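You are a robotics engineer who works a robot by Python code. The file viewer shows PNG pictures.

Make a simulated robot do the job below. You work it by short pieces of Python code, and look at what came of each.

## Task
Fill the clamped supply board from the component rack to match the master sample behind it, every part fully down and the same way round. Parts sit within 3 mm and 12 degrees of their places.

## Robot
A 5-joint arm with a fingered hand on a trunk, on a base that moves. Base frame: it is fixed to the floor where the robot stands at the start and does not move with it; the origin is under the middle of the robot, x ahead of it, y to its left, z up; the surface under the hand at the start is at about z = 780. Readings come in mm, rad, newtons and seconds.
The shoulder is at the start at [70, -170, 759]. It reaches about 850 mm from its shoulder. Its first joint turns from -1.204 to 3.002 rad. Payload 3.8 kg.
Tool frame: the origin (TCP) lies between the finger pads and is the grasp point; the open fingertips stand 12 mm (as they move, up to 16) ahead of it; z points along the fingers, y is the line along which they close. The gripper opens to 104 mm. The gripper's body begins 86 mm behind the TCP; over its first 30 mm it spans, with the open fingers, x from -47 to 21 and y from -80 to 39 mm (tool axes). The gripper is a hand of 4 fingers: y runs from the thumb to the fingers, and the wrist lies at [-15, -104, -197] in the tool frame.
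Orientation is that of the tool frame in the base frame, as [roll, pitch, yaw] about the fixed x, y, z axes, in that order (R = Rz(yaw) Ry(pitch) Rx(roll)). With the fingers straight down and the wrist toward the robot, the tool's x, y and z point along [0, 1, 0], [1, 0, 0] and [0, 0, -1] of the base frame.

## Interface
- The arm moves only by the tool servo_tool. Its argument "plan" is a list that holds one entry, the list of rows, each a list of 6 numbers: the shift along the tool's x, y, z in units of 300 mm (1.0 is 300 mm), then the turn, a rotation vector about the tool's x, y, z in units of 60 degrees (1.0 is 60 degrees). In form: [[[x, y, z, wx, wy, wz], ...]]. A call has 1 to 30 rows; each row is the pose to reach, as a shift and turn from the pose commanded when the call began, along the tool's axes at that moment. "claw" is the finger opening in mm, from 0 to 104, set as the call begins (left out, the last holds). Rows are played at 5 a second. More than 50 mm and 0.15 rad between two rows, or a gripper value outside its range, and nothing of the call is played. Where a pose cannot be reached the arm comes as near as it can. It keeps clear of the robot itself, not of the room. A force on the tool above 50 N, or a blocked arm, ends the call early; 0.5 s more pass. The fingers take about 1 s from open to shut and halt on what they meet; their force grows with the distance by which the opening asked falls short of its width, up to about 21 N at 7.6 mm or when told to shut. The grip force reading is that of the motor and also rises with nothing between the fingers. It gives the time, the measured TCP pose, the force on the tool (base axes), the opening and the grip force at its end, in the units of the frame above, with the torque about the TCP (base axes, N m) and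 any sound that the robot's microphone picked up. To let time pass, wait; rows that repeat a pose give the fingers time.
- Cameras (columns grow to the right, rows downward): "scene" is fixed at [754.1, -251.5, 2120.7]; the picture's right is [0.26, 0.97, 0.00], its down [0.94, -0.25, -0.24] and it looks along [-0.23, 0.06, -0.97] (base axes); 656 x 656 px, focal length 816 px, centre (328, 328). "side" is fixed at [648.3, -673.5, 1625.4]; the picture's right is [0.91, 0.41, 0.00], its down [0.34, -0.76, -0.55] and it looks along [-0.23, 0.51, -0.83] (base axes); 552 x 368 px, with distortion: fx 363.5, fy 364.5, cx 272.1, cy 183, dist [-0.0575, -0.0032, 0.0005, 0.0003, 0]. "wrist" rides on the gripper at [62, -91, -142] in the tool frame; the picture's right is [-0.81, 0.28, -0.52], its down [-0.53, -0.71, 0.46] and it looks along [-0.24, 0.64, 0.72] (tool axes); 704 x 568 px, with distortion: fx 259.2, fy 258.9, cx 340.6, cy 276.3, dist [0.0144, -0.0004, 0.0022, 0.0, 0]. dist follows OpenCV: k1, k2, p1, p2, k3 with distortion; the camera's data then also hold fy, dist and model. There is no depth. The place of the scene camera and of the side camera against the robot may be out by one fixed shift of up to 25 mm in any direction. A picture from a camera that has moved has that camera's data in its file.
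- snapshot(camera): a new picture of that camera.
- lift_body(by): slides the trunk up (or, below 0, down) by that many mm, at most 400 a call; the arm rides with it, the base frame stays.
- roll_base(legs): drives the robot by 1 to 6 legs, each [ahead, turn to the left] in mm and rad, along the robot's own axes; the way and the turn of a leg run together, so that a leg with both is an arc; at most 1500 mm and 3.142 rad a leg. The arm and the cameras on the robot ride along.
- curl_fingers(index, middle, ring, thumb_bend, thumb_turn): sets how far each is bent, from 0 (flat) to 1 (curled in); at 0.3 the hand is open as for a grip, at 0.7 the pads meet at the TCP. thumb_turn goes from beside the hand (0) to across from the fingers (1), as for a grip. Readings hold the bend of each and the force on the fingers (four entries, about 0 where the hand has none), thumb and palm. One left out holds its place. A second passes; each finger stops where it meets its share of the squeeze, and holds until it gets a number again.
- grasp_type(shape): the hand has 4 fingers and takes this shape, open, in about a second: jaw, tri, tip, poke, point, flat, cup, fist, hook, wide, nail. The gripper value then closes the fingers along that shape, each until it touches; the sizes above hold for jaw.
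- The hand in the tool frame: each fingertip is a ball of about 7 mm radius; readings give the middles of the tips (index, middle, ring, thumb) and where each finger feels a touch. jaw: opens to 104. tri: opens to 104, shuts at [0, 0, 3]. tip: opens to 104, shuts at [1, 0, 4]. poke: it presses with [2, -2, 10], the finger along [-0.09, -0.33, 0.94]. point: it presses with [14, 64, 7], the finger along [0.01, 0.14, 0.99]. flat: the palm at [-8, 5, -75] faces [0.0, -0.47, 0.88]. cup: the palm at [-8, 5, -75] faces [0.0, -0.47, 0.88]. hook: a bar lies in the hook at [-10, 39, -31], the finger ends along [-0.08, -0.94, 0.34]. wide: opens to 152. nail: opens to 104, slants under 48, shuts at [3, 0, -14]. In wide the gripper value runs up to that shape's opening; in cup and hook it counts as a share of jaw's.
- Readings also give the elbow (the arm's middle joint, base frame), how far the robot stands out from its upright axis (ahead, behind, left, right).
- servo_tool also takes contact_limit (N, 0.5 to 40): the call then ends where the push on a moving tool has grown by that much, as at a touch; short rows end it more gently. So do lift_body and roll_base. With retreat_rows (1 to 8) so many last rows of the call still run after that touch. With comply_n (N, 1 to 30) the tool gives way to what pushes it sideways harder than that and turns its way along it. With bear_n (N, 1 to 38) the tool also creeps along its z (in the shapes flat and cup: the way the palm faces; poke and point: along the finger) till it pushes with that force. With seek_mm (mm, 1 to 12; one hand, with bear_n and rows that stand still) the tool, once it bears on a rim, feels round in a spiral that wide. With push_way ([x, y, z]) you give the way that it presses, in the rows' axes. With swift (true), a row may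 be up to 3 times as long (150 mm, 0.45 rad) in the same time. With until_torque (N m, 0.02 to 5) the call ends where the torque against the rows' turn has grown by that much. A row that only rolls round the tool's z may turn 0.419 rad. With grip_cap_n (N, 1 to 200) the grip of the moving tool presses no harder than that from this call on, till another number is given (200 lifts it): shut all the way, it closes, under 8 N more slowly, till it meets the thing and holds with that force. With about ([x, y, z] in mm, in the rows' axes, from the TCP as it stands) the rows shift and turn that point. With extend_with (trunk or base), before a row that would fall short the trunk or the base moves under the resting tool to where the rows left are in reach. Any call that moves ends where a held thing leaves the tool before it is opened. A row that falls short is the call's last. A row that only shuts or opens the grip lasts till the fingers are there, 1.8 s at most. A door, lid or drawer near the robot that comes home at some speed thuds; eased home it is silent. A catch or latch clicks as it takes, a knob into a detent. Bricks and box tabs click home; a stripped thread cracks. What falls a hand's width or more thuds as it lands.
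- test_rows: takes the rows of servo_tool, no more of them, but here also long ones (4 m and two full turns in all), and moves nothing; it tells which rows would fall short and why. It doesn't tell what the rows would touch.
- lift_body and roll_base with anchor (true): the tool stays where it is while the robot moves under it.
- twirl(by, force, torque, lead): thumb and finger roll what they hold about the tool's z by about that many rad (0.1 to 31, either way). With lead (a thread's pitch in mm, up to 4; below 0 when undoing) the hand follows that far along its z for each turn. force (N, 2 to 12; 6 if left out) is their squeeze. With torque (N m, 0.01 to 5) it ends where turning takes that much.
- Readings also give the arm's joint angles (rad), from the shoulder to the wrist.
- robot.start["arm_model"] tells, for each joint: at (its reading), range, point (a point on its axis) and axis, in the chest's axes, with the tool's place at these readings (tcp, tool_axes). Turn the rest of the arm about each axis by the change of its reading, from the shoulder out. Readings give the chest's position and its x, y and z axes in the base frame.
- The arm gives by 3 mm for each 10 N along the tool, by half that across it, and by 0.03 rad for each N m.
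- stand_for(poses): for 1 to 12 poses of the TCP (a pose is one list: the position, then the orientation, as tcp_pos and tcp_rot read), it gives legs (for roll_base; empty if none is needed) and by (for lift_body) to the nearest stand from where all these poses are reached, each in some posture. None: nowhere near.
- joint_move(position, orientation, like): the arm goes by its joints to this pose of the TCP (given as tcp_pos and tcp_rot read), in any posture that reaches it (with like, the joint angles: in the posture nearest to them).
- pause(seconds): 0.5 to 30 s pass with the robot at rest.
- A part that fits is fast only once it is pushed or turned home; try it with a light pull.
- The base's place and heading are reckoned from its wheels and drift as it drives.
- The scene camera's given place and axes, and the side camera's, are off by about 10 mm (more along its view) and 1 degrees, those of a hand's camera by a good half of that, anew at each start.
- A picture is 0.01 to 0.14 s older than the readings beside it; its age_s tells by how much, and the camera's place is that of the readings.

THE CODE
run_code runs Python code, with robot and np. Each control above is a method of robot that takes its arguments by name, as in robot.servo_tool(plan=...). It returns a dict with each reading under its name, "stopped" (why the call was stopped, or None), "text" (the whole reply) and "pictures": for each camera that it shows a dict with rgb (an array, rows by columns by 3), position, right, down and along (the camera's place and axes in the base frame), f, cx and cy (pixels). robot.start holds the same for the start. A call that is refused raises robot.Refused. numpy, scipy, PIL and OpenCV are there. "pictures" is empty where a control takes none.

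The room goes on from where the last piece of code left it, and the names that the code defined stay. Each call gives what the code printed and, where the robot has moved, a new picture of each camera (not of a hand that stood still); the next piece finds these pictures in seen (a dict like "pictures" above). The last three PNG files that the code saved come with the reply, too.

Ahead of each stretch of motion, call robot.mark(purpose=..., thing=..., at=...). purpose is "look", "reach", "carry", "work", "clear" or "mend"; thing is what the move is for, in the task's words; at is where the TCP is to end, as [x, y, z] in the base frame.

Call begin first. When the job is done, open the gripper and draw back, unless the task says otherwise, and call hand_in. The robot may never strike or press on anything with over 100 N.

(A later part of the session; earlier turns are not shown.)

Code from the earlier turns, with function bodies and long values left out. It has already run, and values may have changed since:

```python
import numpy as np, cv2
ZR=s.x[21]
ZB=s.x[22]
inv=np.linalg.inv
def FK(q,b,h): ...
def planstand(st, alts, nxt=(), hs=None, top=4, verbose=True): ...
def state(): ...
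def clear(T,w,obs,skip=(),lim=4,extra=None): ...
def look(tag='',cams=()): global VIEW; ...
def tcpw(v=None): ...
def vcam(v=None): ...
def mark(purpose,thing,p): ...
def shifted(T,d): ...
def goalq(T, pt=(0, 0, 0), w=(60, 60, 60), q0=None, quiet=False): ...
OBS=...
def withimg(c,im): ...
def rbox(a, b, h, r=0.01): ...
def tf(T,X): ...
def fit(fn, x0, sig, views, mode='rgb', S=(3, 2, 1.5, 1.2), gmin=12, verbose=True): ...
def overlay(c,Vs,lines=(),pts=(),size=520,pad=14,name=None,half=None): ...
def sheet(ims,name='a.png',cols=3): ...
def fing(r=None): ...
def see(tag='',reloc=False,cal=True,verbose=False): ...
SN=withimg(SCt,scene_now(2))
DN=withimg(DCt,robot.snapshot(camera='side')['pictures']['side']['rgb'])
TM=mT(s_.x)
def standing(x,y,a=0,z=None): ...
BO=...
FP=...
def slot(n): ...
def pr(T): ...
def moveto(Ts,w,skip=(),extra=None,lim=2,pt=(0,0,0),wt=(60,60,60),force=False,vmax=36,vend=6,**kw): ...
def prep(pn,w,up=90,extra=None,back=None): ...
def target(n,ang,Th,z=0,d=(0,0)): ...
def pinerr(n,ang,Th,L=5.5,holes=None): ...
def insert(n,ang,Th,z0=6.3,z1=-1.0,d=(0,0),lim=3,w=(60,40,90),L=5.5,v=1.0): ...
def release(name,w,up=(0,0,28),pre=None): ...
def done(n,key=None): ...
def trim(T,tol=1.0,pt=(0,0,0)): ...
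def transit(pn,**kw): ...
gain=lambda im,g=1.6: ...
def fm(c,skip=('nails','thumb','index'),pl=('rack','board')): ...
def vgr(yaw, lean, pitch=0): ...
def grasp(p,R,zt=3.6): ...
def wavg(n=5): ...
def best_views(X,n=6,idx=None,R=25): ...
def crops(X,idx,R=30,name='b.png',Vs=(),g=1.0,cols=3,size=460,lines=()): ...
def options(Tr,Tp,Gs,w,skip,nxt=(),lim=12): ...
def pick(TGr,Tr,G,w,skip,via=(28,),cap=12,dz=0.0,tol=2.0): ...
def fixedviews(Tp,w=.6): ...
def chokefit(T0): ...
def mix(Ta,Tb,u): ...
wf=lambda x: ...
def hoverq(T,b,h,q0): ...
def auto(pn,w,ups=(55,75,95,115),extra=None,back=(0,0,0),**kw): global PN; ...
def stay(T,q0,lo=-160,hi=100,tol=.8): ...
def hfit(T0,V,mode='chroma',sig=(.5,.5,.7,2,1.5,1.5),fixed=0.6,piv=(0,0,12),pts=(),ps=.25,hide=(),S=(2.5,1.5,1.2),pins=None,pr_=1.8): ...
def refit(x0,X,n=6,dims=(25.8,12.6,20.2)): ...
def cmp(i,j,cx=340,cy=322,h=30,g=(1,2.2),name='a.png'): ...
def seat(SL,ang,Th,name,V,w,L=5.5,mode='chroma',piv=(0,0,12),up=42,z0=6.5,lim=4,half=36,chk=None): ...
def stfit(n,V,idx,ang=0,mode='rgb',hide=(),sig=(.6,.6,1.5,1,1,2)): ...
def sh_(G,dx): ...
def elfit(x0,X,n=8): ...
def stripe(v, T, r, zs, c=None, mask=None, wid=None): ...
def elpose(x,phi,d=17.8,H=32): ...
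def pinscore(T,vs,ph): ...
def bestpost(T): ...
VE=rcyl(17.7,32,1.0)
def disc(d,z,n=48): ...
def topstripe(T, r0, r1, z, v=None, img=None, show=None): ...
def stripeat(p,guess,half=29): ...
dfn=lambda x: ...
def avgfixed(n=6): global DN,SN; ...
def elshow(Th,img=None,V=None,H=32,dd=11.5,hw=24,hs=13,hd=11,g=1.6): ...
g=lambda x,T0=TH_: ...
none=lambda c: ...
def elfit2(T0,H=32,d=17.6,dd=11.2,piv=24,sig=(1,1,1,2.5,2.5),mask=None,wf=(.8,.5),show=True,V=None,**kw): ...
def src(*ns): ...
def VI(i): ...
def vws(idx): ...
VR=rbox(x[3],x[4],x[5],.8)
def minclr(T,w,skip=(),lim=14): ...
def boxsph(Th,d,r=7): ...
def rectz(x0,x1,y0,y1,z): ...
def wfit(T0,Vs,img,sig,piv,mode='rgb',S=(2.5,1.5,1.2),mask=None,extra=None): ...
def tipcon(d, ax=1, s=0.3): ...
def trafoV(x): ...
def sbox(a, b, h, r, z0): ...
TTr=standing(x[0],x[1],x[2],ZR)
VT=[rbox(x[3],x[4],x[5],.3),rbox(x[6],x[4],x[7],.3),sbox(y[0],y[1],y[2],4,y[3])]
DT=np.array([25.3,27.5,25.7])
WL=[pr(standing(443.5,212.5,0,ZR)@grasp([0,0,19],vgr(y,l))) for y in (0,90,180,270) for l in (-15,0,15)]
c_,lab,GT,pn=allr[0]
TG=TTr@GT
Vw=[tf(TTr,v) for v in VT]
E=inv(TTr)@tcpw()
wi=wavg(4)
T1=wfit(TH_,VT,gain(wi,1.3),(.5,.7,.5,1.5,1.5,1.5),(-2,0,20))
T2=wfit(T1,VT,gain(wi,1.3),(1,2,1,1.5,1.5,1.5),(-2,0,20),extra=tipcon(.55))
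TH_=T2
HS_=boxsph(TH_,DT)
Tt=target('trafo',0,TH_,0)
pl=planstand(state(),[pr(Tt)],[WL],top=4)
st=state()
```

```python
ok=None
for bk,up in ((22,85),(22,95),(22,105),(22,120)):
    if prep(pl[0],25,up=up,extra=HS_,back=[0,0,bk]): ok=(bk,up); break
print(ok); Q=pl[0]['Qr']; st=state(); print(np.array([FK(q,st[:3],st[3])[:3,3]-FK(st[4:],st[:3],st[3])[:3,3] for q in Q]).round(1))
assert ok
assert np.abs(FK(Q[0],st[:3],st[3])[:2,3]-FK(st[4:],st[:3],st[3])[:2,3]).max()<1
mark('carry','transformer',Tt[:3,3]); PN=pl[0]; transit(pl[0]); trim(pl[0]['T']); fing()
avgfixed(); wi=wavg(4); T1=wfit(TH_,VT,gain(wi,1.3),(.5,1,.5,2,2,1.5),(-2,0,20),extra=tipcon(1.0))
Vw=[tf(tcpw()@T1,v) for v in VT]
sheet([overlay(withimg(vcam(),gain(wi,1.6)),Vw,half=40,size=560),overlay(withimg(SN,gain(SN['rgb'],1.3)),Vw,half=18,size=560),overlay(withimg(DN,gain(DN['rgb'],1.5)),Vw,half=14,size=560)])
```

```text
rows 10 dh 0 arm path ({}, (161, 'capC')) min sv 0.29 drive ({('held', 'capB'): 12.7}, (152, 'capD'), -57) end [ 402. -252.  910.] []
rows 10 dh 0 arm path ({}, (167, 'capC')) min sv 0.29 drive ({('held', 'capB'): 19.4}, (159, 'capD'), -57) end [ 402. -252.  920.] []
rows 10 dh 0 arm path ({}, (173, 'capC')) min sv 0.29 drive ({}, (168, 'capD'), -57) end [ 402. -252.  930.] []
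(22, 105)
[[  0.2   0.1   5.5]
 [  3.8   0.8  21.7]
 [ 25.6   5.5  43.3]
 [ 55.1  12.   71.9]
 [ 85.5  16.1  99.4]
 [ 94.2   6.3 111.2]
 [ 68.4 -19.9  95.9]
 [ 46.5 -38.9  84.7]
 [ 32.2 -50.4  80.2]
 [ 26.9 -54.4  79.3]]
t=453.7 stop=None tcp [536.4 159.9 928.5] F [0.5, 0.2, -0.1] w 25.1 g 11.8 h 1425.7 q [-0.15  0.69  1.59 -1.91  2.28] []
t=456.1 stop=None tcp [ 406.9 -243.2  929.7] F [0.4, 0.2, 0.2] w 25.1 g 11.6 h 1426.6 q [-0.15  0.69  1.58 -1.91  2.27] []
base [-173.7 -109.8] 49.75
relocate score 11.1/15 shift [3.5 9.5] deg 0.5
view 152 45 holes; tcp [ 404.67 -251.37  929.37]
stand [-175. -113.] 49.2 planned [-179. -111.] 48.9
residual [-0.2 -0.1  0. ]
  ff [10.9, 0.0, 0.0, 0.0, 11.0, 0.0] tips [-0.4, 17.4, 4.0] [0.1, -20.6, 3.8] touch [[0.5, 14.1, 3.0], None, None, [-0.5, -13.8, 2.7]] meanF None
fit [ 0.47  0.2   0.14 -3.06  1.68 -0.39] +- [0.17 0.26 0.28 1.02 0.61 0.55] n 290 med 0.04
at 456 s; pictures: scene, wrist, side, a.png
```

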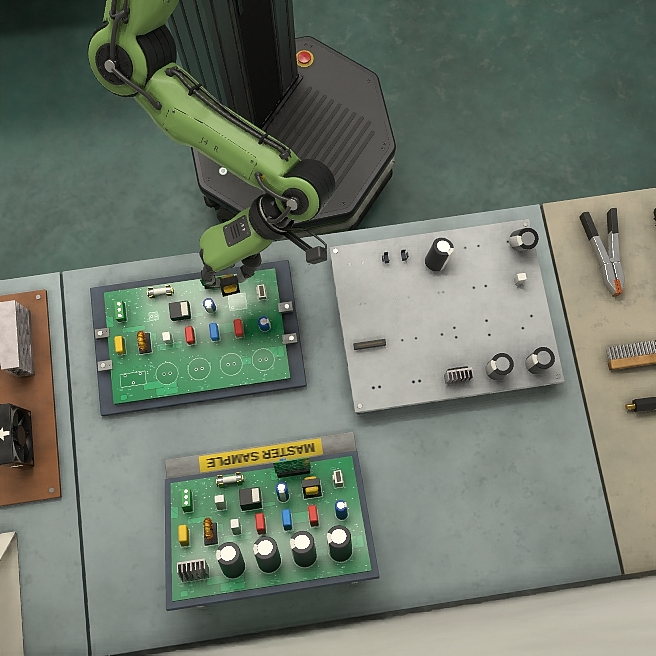

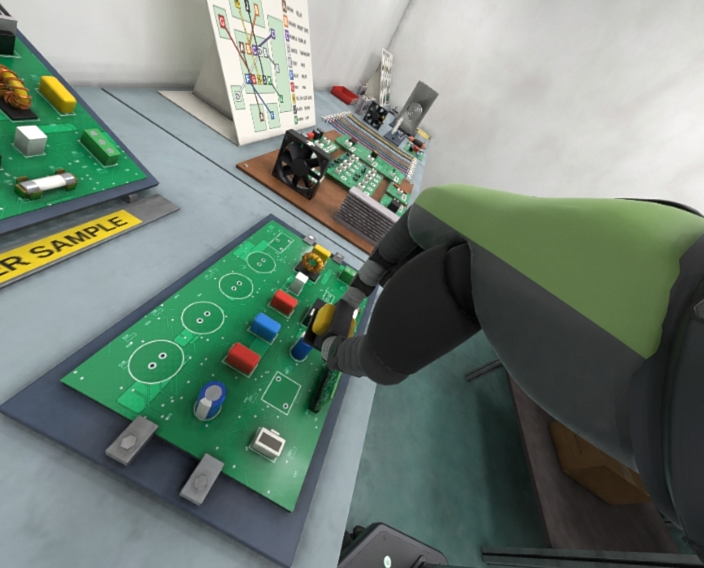

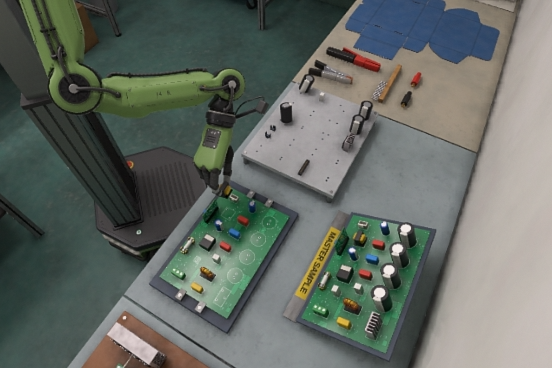

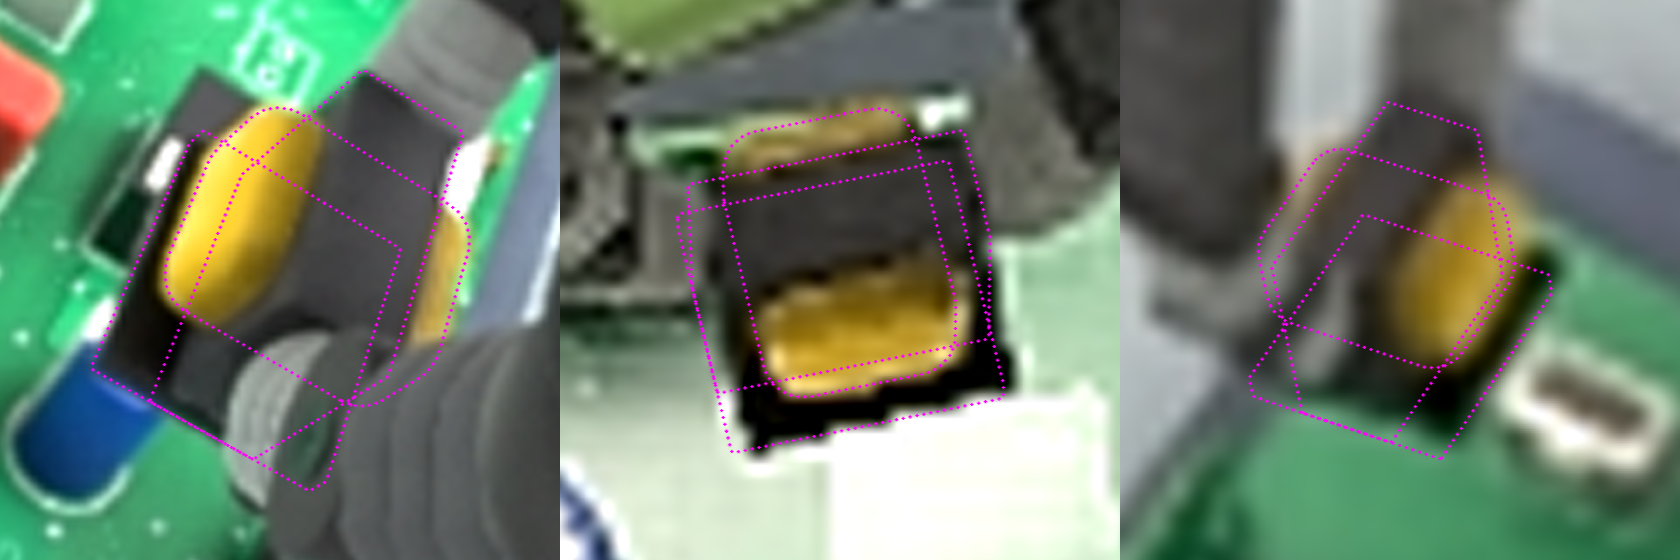

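```python
src('fit','edgepts','fixedviews','occl','track','overlay')
cmp(151,152,cx=330,cy=326,h=36,g=(1.8,1.6))
```

```text
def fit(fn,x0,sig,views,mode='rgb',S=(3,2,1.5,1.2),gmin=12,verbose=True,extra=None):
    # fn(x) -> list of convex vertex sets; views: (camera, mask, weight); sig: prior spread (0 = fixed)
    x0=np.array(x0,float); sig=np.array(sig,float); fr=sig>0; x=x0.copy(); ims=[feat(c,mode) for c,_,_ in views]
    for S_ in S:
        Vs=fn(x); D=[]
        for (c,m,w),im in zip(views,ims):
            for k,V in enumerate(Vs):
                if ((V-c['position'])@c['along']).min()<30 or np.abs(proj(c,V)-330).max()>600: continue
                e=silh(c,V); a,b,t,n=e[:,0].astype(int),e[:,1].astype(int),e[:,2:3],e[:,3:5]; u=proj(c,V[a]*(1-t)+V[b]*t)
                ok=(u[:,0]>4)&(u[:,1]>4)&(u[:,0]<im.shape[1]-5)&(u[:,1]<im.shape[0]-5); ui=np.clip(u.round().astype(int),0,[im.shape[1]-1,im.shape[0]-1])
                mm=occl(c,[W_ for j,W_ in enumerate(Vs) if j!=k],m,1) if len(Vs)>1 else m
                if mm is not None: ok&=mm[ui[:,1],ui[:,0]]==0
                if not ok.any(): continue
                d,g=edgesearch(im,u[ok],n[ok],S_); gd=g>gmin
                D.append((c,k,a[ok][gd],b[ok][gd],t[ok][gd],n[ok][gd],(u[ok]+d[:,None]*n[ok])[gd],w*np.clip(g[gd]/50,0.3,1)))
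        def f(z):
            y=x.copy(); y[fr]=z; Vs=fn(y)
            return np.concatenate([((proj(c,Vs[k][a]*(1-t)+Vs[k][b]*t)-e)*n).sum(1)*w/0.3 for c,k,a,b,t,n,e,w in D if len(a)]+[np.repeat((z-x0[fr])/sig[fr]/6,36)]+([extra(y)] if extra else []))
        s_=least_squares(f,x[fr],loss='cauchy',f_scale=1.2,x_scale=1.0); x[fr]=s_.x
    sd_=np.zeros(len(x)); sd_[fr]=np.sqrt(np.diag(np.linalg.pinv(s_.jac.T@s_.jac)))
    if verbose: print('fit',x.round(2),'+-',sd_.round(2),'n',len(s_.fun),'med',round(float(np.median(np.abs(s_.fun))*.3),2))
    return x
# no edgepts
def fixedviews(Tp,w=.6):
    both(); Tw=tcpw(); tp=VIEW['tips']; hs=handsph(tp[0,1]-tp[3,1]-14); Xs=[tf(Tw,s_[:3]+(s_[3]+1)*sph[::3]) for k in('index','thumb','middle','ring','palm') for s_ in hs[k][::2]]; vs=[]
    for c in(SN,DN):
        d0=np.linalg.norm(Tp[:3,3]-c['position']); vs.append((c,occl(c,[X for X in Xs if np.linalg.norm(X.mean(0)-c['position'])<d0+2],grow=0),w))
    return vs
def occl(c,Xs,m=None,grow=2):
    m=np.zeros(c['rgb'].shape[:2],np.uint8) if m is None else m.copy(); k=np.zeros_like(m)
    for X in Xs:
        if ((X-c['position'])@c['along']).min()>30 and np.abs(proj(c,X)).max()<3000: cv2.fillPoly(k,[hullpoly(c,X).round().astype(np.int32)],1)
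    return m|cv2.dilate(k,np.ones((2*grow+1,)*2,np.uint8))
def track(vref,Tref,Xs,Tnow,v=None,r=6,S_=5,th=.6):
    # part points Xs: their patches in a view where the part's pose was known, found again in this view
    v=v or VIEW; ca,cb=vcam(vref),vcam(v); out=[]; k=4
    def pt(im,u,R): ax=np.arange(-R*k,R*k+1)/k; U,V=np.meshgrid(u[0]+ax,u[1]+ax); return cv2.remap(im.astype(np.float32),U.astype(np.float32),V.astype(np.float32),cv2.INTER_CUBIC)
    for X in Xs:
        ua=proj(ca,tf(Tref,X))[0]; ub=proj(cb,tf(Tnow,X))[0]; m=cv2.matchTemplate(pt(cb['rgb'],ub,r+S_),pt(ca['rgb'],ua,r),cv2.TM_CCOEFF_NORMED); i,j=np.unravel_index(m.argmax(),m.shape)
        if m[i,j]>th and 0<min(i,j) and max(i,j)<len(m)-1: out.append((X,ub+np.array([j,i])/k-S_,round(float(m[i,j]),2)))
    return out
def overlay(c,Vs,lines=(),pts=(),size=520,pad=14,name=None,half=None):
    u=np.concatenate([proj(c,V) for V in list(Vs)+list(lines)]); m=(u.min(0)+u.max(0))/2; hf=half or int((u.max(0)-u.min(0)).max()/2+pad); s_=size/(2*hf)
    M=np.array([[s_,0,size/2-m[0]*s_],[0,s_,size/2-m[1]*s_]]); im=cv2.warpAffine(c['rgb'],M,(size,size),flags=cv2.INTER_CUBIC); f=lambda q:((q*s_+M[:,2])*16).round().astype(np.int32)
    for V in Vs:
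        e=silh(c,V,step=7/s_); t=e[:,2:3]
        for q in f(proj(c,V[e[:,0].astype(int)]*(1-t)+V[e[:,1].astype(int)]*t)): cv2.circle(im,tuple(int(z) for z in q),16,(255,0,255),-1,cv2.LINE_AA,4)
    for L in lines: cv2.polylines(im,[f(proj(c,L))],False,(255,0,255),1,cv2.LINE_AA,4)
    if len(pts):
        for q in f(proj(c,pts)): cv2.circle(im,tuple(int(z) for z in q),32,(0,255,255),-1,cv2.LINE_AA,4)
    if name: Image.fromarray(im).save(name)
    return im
at 456 s; pictures: a.png
```

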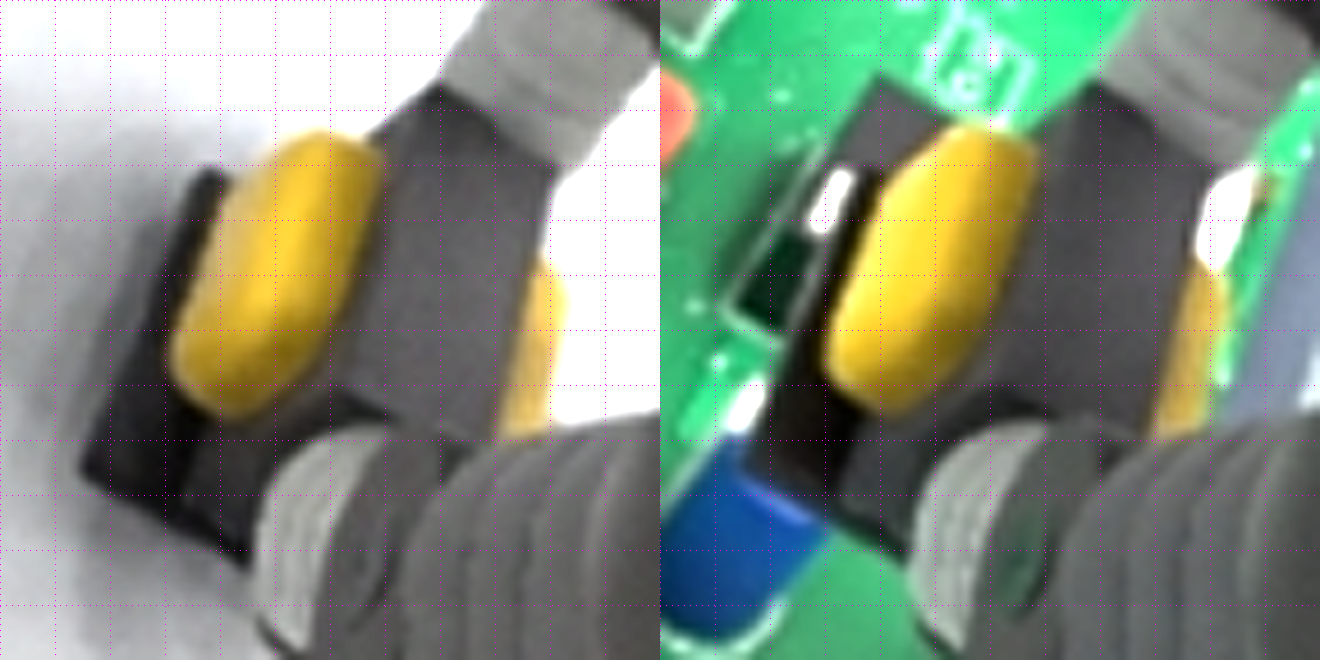

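```python
T1=hfit(TH_,VT,mode='rgb',piv=(-2,0,20),sig=(.4,.6,.4,1.2,1,1)); TH_=mix(TH_,T1,.5)
PP=TH_[:3,3].copy(); HS_=boxsph(TH_,DT)
moveto([target('trafo',0,TH_,60),target('trafo',0,TH_,32),target('trafo',0,TH_,9)],25,pt=PP,skip=('board',),extra=HS_)
see('trafo hover'); avgfixed(); wi=wavg(4)
T1=hfit(TH_,VT,mode='rgb',piv=(-2,0,20),sig=(.4,.6,.4,1.5,1.2,1)); pinerr('trafo',0,T1)
T2=wfit(TH_,VT,gain(wi,1.3),(.4,.6,.4,1.5,1.2,1),(-2,0,20),extra=tipcon(1.2)); pinerr('trafo',0,T2)
Tp=tcpw()@T1; Vw=[tf(Tp,v) for v in VT]; L=[tf(Tp,[[x,y,0],[x,y,-5]]) for x,y in FP['trafo'][0]]
sheet([overlay(withimg(vcam(),gain(wi,1.6)),Vw,lines=L,half=44,size=560),overlay(withimg(SN,gain(SN['rgb'],1.3)),Vw,half=18,size=560),overlay(withimg(DN,gain(DN['rgb'],1.5)),Vw,half=14,size=560)])
```

```text
fit [ 0.12 -0.43  0.03  0.73  0.05 -0.07] +- [0.15 0.26 0.28 0.8  0.47 0.45] n 315 med 0.03
ori err [-0.4 -0.1  0.1] near {}
t=457.7 stop=None tcp [ 402.  -251.8  833.8] F [0.1, -0.4, 0.3] w 25.1 g 12.0 h 1427.0 q [ 0.04  0.56  1.11 -1.66  2.24] []
view 153 38 holes; tcp [ 401.78 -251.54  834.52]
fit [ 0.15 -0.29  0.13  0.56  0.44  0.1 ] +- [0.17 0.26 0.25 0.9  0.46 0.51] n 297 med 0.02
pin tips vs holes [[-0.37, -0.38, 3.8], [-0.3, -0.31, 3.68]] tilt/yaw [0.2 0.2 0.2]
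fit [ 0.33 -0.03  0.33 -0.04  1.04 -0.05] +- [0.16 0.24 0.25 0.86 0.43 0.49] n 293 med 0.04
pin tips vs holes [[-0.43, -0.37, 3.98], [-0.41, -0.35, 3.85]] tilt/yaw [-0.4  0.8  0.1]
at 458 s; pictures: scene, wrist, side, a.png
```

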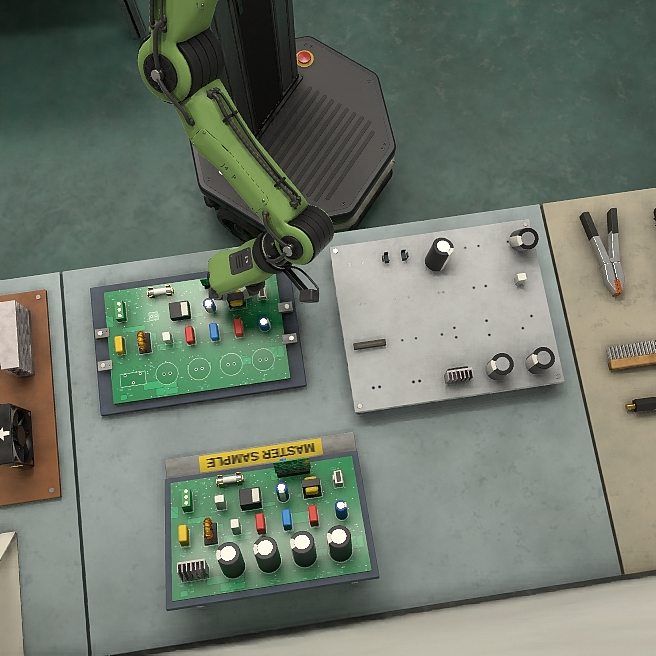

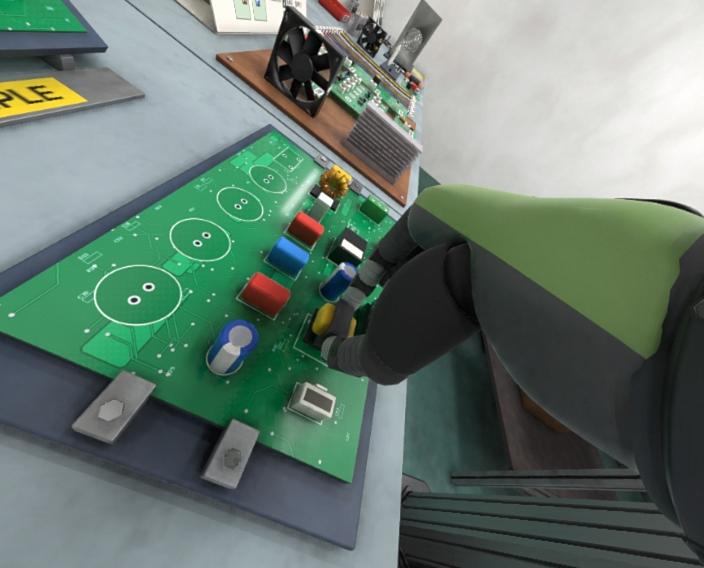

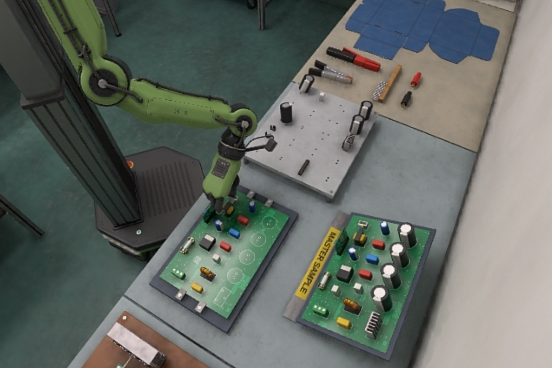

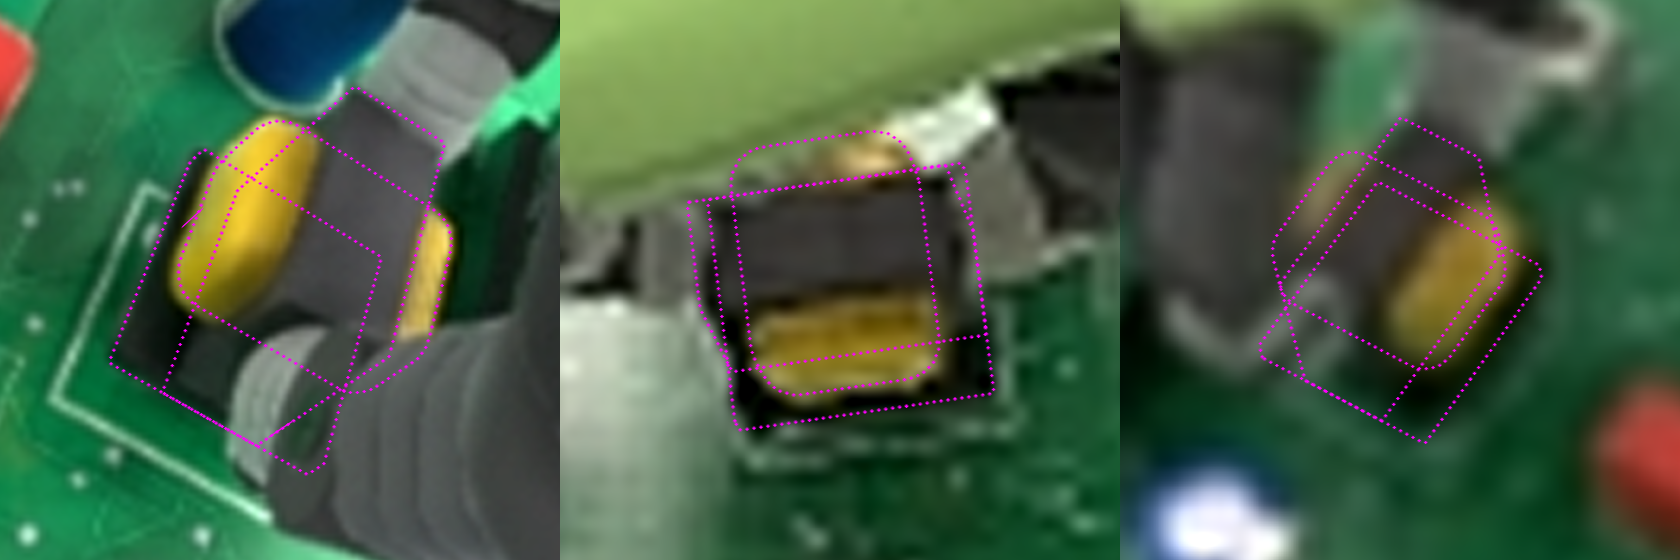

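```python
TH_=mix(T1,T2,.3)
def seat2(SL,ang,Th,name,Vs,w,piv,L=5.2,up=(0,0,45),z0=6.5,lim=4,half=44,mode='rgb',g=1.5):
    global T1
    mark('work',name,target(SL,ang,Th,0)[:3,3])
    insert(SL,ang,Th,z0=z0,L=L,z1=-2.5,lim=lim); see(name+' in'); T1=hfit(Th,Vs,mode=mode,piv=piv,sig=(.5,.5,1.2,2,1.5,1.5)); e=pinerr(SL,ang,T1,L=0)
    if e[:,2].mean()>1.3: print('NOT DOWN'); Tp=tcpw()@T1
    else:
        release(name,w,up=up,pre=0.7); done(SL); Tp=standing(*slot(SL),ang,ZB)
    avgfixed(); Vw=[tf(Tp,v) for v in Vs]
    sheet([overlay(withimg(vcam(),gain(VIEW['c']['rgb'],g)),Vw,half=half,size=520),overlay(withimg(SN,gain(SN['rgb'],1.3)),Vw,half=int(half*.45),size=520),overlay(withimg(DN,gain(DN['rgb'],1.5)),Vw,half=int(half*.33),size=520)])
seat2('trafo',0,TH_,'transformer',VT,31,(-2,0,20),up=(0,1,45))
```

```text
t=460.7 stop=None tcp [ 401.6 -253.2  825.2] F [-0.5, 0.1, 3.3] w 25.1 g 11.1 h 1427.1 q [ 0.05  0.56  1.05 -1.62  2.24] []
  ff [11.0, 0.1, 0.1, 0.0, 11.1, 0.0] tips [-0.4, 17.4, 4.0] [0.4, -20.5, 2.2] touch [[0.4, 13.7, 2.9], None, None, [-0.2, -13.6, 3.3]] meanF None
view 154 38 holes; tcp [ 402.07 -251.49  824.57]
fit [ 0.68  0.66  1.35  0.48  0.15 -0.37] +- [0.16 0.29 0.33 1.04 0.44 0.38] n 296 med 0.06
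pin tips vs holes [[0.58, 0.86, 0.98], [0.47, 0.76, 0.36]] tilt/yaw [ 1.3  0.7 -0.3]
t=463.2 stop=None tcp [ 401.1 -250.9  868.1] F [-0.4, -0.3, -0.6] w 32.4 g 0.0 h 1427.0 q [-0.    0.6   1.26 -1.79  2.25] []
pose still settling [ 2.397 -0.483  1.777]
view 155 44 holes; tcp [ 401.76 -250.97  869.35]
at 463 s; pictures: scene, wrist, side, a.png
```

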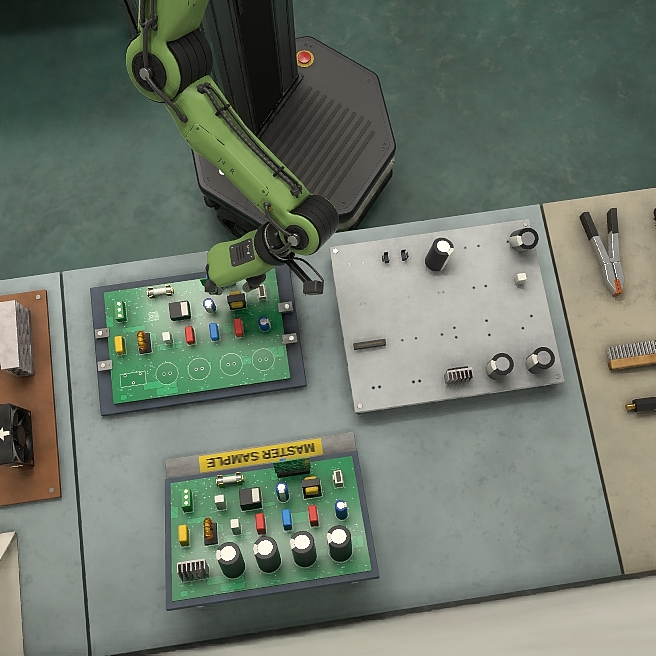

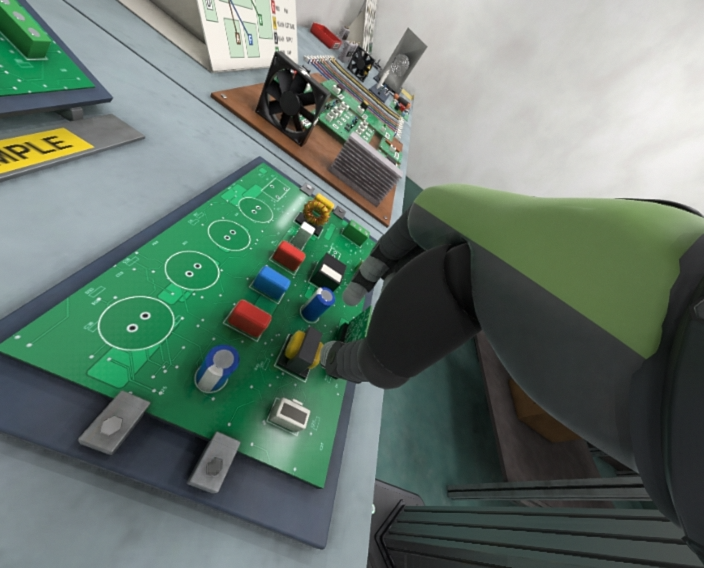

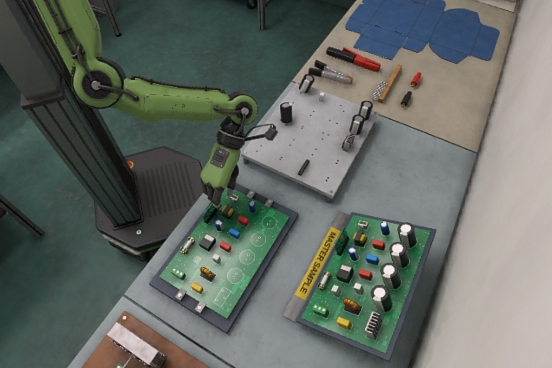

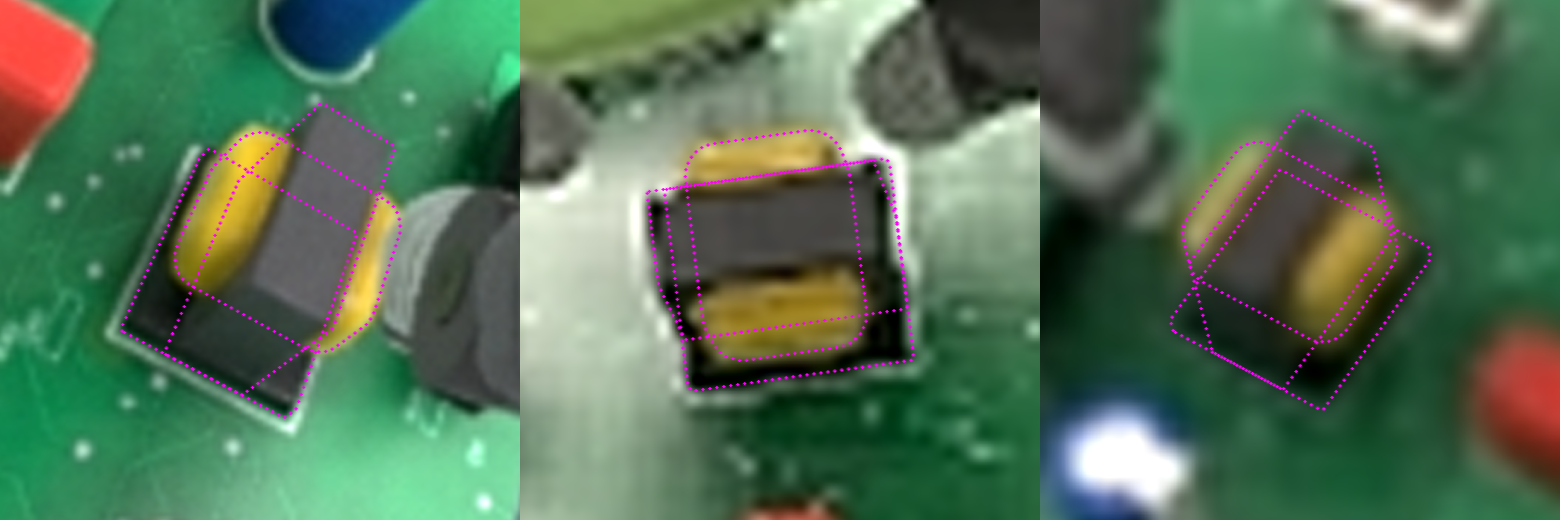

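```python
stfit('relay',VR,[147,153,155,154],0); stfit('el2',VE,[140,153,154,155],90,mode='chroma')
X=np.array([443.5,212.5,ZR+12]); idx=best_views(X,6); print(idx)
x=fit(lambda x:[tf(standing(x[0],x[1],x[2],ZR),rbox(x[3],x[4],x[5],.6))],[443.9,212.7,0,11.8,13.6,25.6],[2,2,4,1,1,1],vws(idx),S=(3,2,1.5))
TWr=standing(x[0],x[1],x[2],ZR); VWs=rbox(11.8,13.6,25.6,.6)
crops(X,idx,R=22,Vs=[tf(TWr,VWs)],g=1.0,name='a.png')
Tm=TM@standing(*slot('whA'),0,0); Xm=tf(Tm,[0,0,12])[0]; idm=best_views(Xm,6); print(idm)
crops(Xm,idm,R=22,Vs=[tf(Tm,VWs)],g=1.1,name='b.png')
```

```text
relay fit [0.3  0.12 0.12 0.79 0.5  0.31] +- [0.06 0.1  0.08 0.28 0.3  0.21] n 500 med 0.04
el2 fit [0.07 0.4  0.29 0.05 0.37 0.2 ] +- [0.04 0.09 0.1  0.23 0.1  1.55] n 565 med 0.04
[95, 111, 143, 62, 43, 3]
fit [443.7  212.52   0.61  11.36  13.76  26.11] +- [0.02 0.02 0.22 0.04 0.03 0.05] n 693 med 0.12
[48, 105, 79, 77, 124, 152]
at 463 s; pictures: a.png, b.png
```

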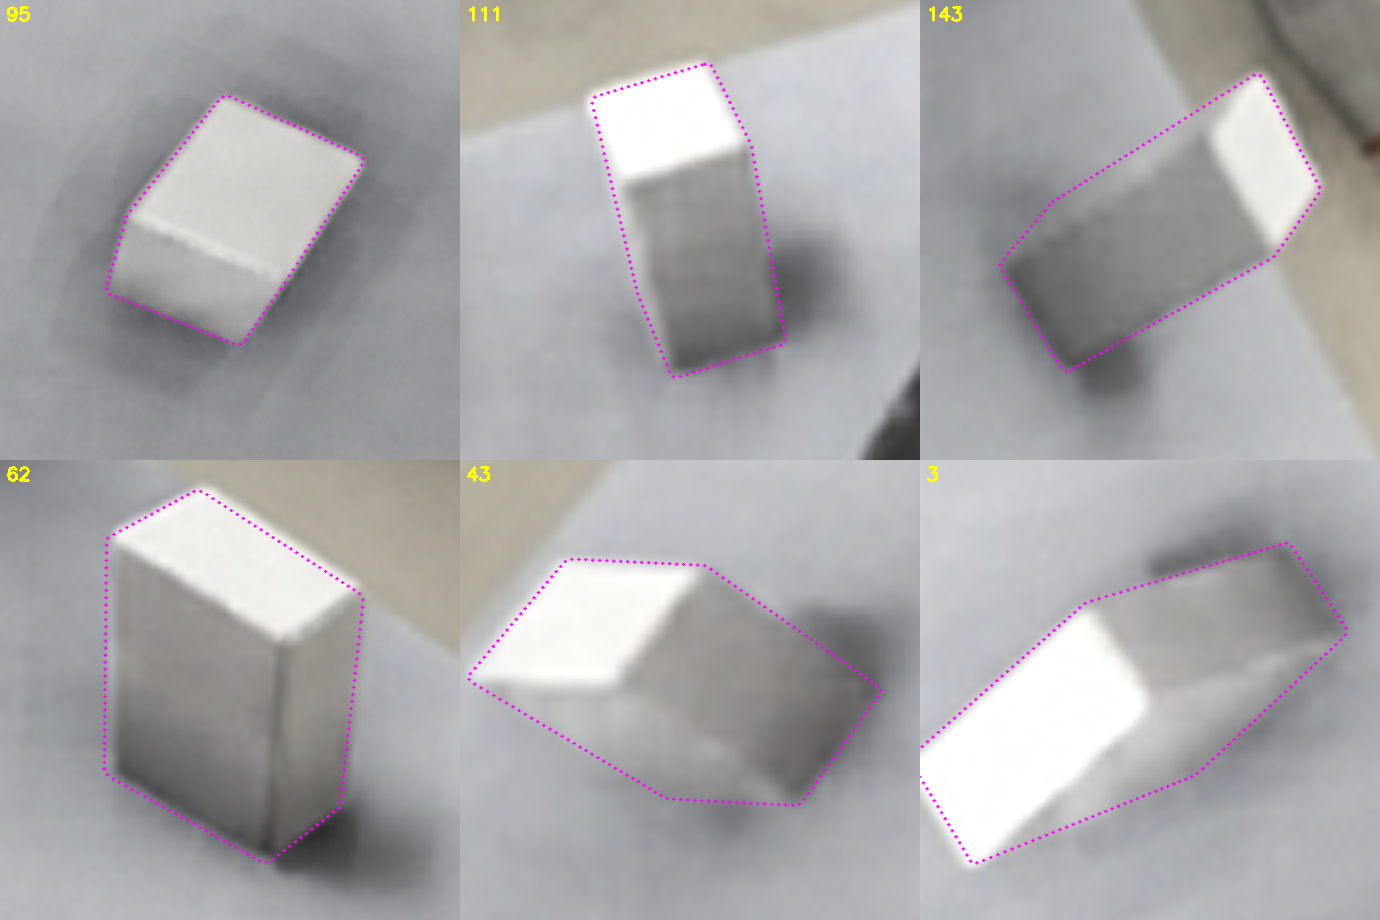

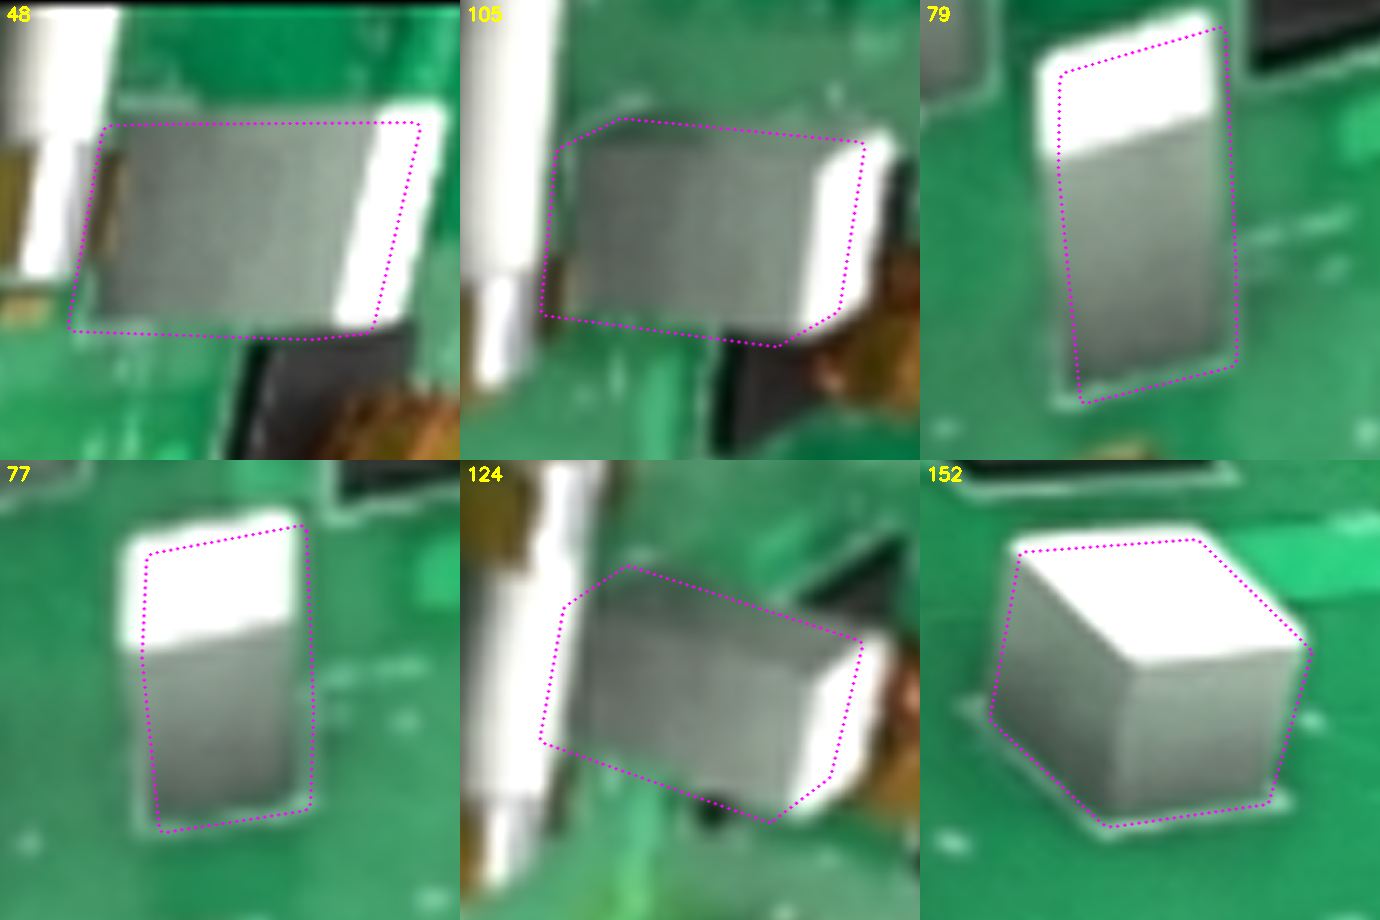

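```python
DW=np.array([11.8,13.6,25.8]); OBS['whS']=('b',TWr,DW); BO['whA']=('b',standing(*slot('whA'),0,ZB),DW)
SKL=[pr(standing(584,83,0,ZR)@grasp([0,0,31],vgr(y,l))) for y in (0,90,180,270) for l in (-15,0,15)]
allr=[]
for a in (0,180):
    Gs=[((a,y,l,p),grasp([0,0,19.5],vgr(y,l,p))) for y in (0,90,180,270) for l in (-15,0,15) for p in (0,)]
    allr+=options(TWr,standing(*slot('whA'),a,ZB),Gs,22,('whS',),nxt=[SKL])
```

```text
(0, 0, -15, 0) blocked [(5.6, 'thumb', 'capC')] [(-1.8, 'index', 'B_choke'), (4.8, 'middle', 'B_choke')]
(0, 0, 0, 0) blocked [(0.3, 'thumb', 'capC')] [(2.7, 'index', 'B_choke'), (4.9, 'thumb', 'fuseB')]
(0, 0, 15, 0) blocked [(-3.0, 'thumb', 'capC')] [(4.8, 'thumb', 'fuseB'), (5.4, 'index', 'B_choke')]
(0, 90, -15, 0) c=17.08 leg 0,20 h 1027 [-0.71  2.14  1.19  0.89  2.05] [] [(3.4, 'index', 'B_relay'), (7.8, 'nails', 'B_relay'), (12.0, 'thumb', 'B_choke')]
(0, 90, 0, 0) c=17.42 leg 41,56 h 1387 [-0.86  1.06  0.82  0.57  1.26] [] [(3.4, 'index', 'B_relay'), (7.8, 'nails', 'B_relay')]
(0, 90, 15, 0) c=13.83 leg -0,59 h 1427 [-0.7   0.96  0.82  0.28  1.  ] [] [(3.2, 'index', 'B_relay'), (7.8, 'nails', 'B_relay')]
(0, 180, -15, 0) blocked [(-2.9, 'index', 'capC'), (9.0, 'middle', 'capC')] [(3.3, 'thumb', 'B_choke'), (5.4, 'index', 'fuseB')]
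(0, 180, 0, 0) blocked [(1.5, 'index', 'capC'), (9.6, 'middle', 'capC')] [(-0.7, 'thumb', 'B_choke'), (5.4, 'index', 'fuseB')]
(0, 180, 15, 0) blocked [(7.9, 'index', 'capC')] [(-5.2, 'thumb', 'B_choke'), (5.2, 'index', 'fuseB')]
(0, 270, -15, 0) c=7.24 leg 129,28 h 1427 [ 0.22  0.49  0.99 -1.76  2.75] [(1.7, 'ring', 'capC')] [(2.5, 'thumb', 'B_relay'), (7.8, 'nails', 'B_relay')]
(0, 270, 0, 0) c=6.11 leg 147,20 h 1427 [ 0.41  0.41  0.83 -1.81  2.5 ] [] [(2.5, 'thumb', 'B_relay'), (7.8, 'nails', 'B_relay')]
(0, 270, 15, 0) c=7.39 leg 189,12 h 1427 [ 0.52  0.32  0.68 -1.87  2.29] [] [(2.5, 'thumb', 'B_relay'), (7.8, 'nails', 'B_relay'), (11.9, 'index', 'B_choke')]
(180, 0, -15, 0) c=13.75 leg 224,14 h 1307 [-0.54  0.8   2.15 -1.24  1.74] [(5.6, 'thumb', 'capC')] [(3.3, 'thumb', 'B_choke'), (5.4, 'index', 'fuseB'), (6.4, 'nails', 'B_choke')]
(180, 0, 0, 0) blocked [(0.3, 'thumb', 'capC')] [(-0.7, 'thumb', 'B_choke'), (5.4, 'index', 'fuseB')]
(180, 0, 15, 0) blocked [(-3.0, 'thumb', 'capC')] [(-5.2, 'thumb', 'B_choke'), (5.2, 'index', 'fuseB')]
(180, 90, -15, 0) c=13.70 leg 0,20 h 1027 [-0.71  2.14  1.19  0.89  2.05] [] [(2.5, 'thumb', 'B_relay'), (7.8, 'nails', 'B_relay')]
(180, 90, 0, 0) c=13.76 leg 0,16 h 1067 [-0.75  2.26  1.44  0.48  1.92] [] [(2.5, 'thumb', 'B_relay'), (7.8, 'nails', 'B_relay')]
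(180, 90, 15, 0) c=12.39 leg 302,18 h 1387 [-0.92  0.98  1.86 -0.23  0.5 ] [] [(2.5, 'thumb', 'B_relay'), (7.8, 'nails', 'B_relay'), (11.9, 'index', 'B_choke')]
(180, 180, -15, 0) blocked [(-2.9, 'index', 'capC'), (9.0, 'middle', 'capC')] [(-1.8, 'index', 'B_choke'), (4.8, 'middle', 'B_choke')]
no single-leg stand
(180, 180, 15, 0) c=14.63 leg 72,16 h 1027 [-0.83  2.31  1.14  1.45  0.49] [(7.9, 'index', 'capC')] [(4.8, 'thumb', 'fuseB'), (5.4, 'index', 'B_choke'), (6.4, 'nails', 'B_choke')]
(180, 270, -15, 0) c=14.50 leg 104,30 h 1427 [ 0.3   0.51  0.85 -1.71  2.74] [(1.7, 'ring', 'capC')] [(3.4, 'index', 'B_relay'), (7.8, 'nails', 'B_relay'), (12.0, 'thumb', 'B_choke')]
(180, 270, 0, 0) c=13.27 leg 147,20 h 1427 [ 0.41  0.41  0.83 -1.81  2.5 ] [] [(3.4, 'index', 'B_relay'), (7.8, 'nails', 'B_relay')]
(180, 270, 15, 0) c=15.17 leg 189,12 h 1427 [ 0.52  0.32  0.68 -1.87  2.29] [] [(3.2, 'index', 'B_relay'), (7.8, 'nails', 'B_relay')]
at 463 s; pictures: none, as the robot has not moved
```

```python
Gs=[((0,270,l,p),grasp([0,0,20.5],vgr(270,l,p))) for l in (0,-6) for p in (-8,-4)]
res=options(TWr,standing(*slot('whA'),0,ZB),Gs,19.5,('whS',),nxt=[SKL]); res.sort(key=lambda r:r[0])
c_,lab,GW,pn=res[0]; print(lab); TG=TWr@GW; print(fm(clear(TG,23,OBS,('whS',),14)))
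assert pn['st'][7]>-1.9
mark('reach','white capacitor',TG[:3,3])
auto(pn,23,claw=23,back=(0,0,20))
avgfixed(); Vw=[tf(TWr,VWs)]; sheet([overlay(SN,Vw,half=26),overlay(vcam(),Vw,half=50)],cols=2)
```

```text
(0, 270, 0, -8) c=5.37 leg 117,16 h 1427 [ 0.49  0.35  0.78 -1.7   2.46] [] [(6.3, 'thumb', 'B_relay'), (8.2, 'nails', 'B_relay')]
(0, 270, 0, -4) c=5.46 leg 133,18 h 1427 [ 0.44  0.38  0.82 -1.76  2.48] [] [(5.1, 'thumb', 'B_relay'), (8.6, 'nails', 'B_relay')]
(0, 270, -6, -8) c=5.50 leg 98,20 h 1427 [ 0.45  0.4   0.8  -1.66  2.56] [] [(6.3, 'thumb', 'B_relay'), (8.2, 'nails', 'B_relay')]
(0, 270, -6, -4) c=5.44 leg 113,22 h 1427 [ 0.41  0.43  0.83 -1.72  2.57] [(11.7, 'ring', 'capC')] [(5.1, 'thumb', 'B_relay'), (8.5, 'nails', 'B_relay')]
(0, 270, 0, -8)
[]
rows 9 dh 0 arm path ({}, (176, 'capD')) min sv 0.21 drive ({}, (179, 'capD'), -114) end [444. 212. 905.] []
t=465.5 stop=None tcp [423.6 -48.7 905.6] F [0.5, -0.1, -0.4] w 21.2 g 0.0 h 1426.6 q [ 0.67  0.38  0.62 -1.91  2.38] []
t=467.4 stop=None tcp [444.3 208.6 906.5] F [-0.4, 0.1, -0.1] w 21.3 g 0.0 h 1426.3 q [ 0.67  0.38  0.62 -1.91  2.38] []
base [-116.7  -18.2] 64.8
relocate score 11.4/14 shift [-0.75 -6.5 ] deg -0.5
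view 156 14 holes; tcp [443.18 214.14 905.54]
stand [-116.  -17.] 65.2 planned [-114.  -14.] 65.1
residual [ 0.1  0.1 -0. ]
at 467 s; pictures: scene, wrist, side, a.png
```

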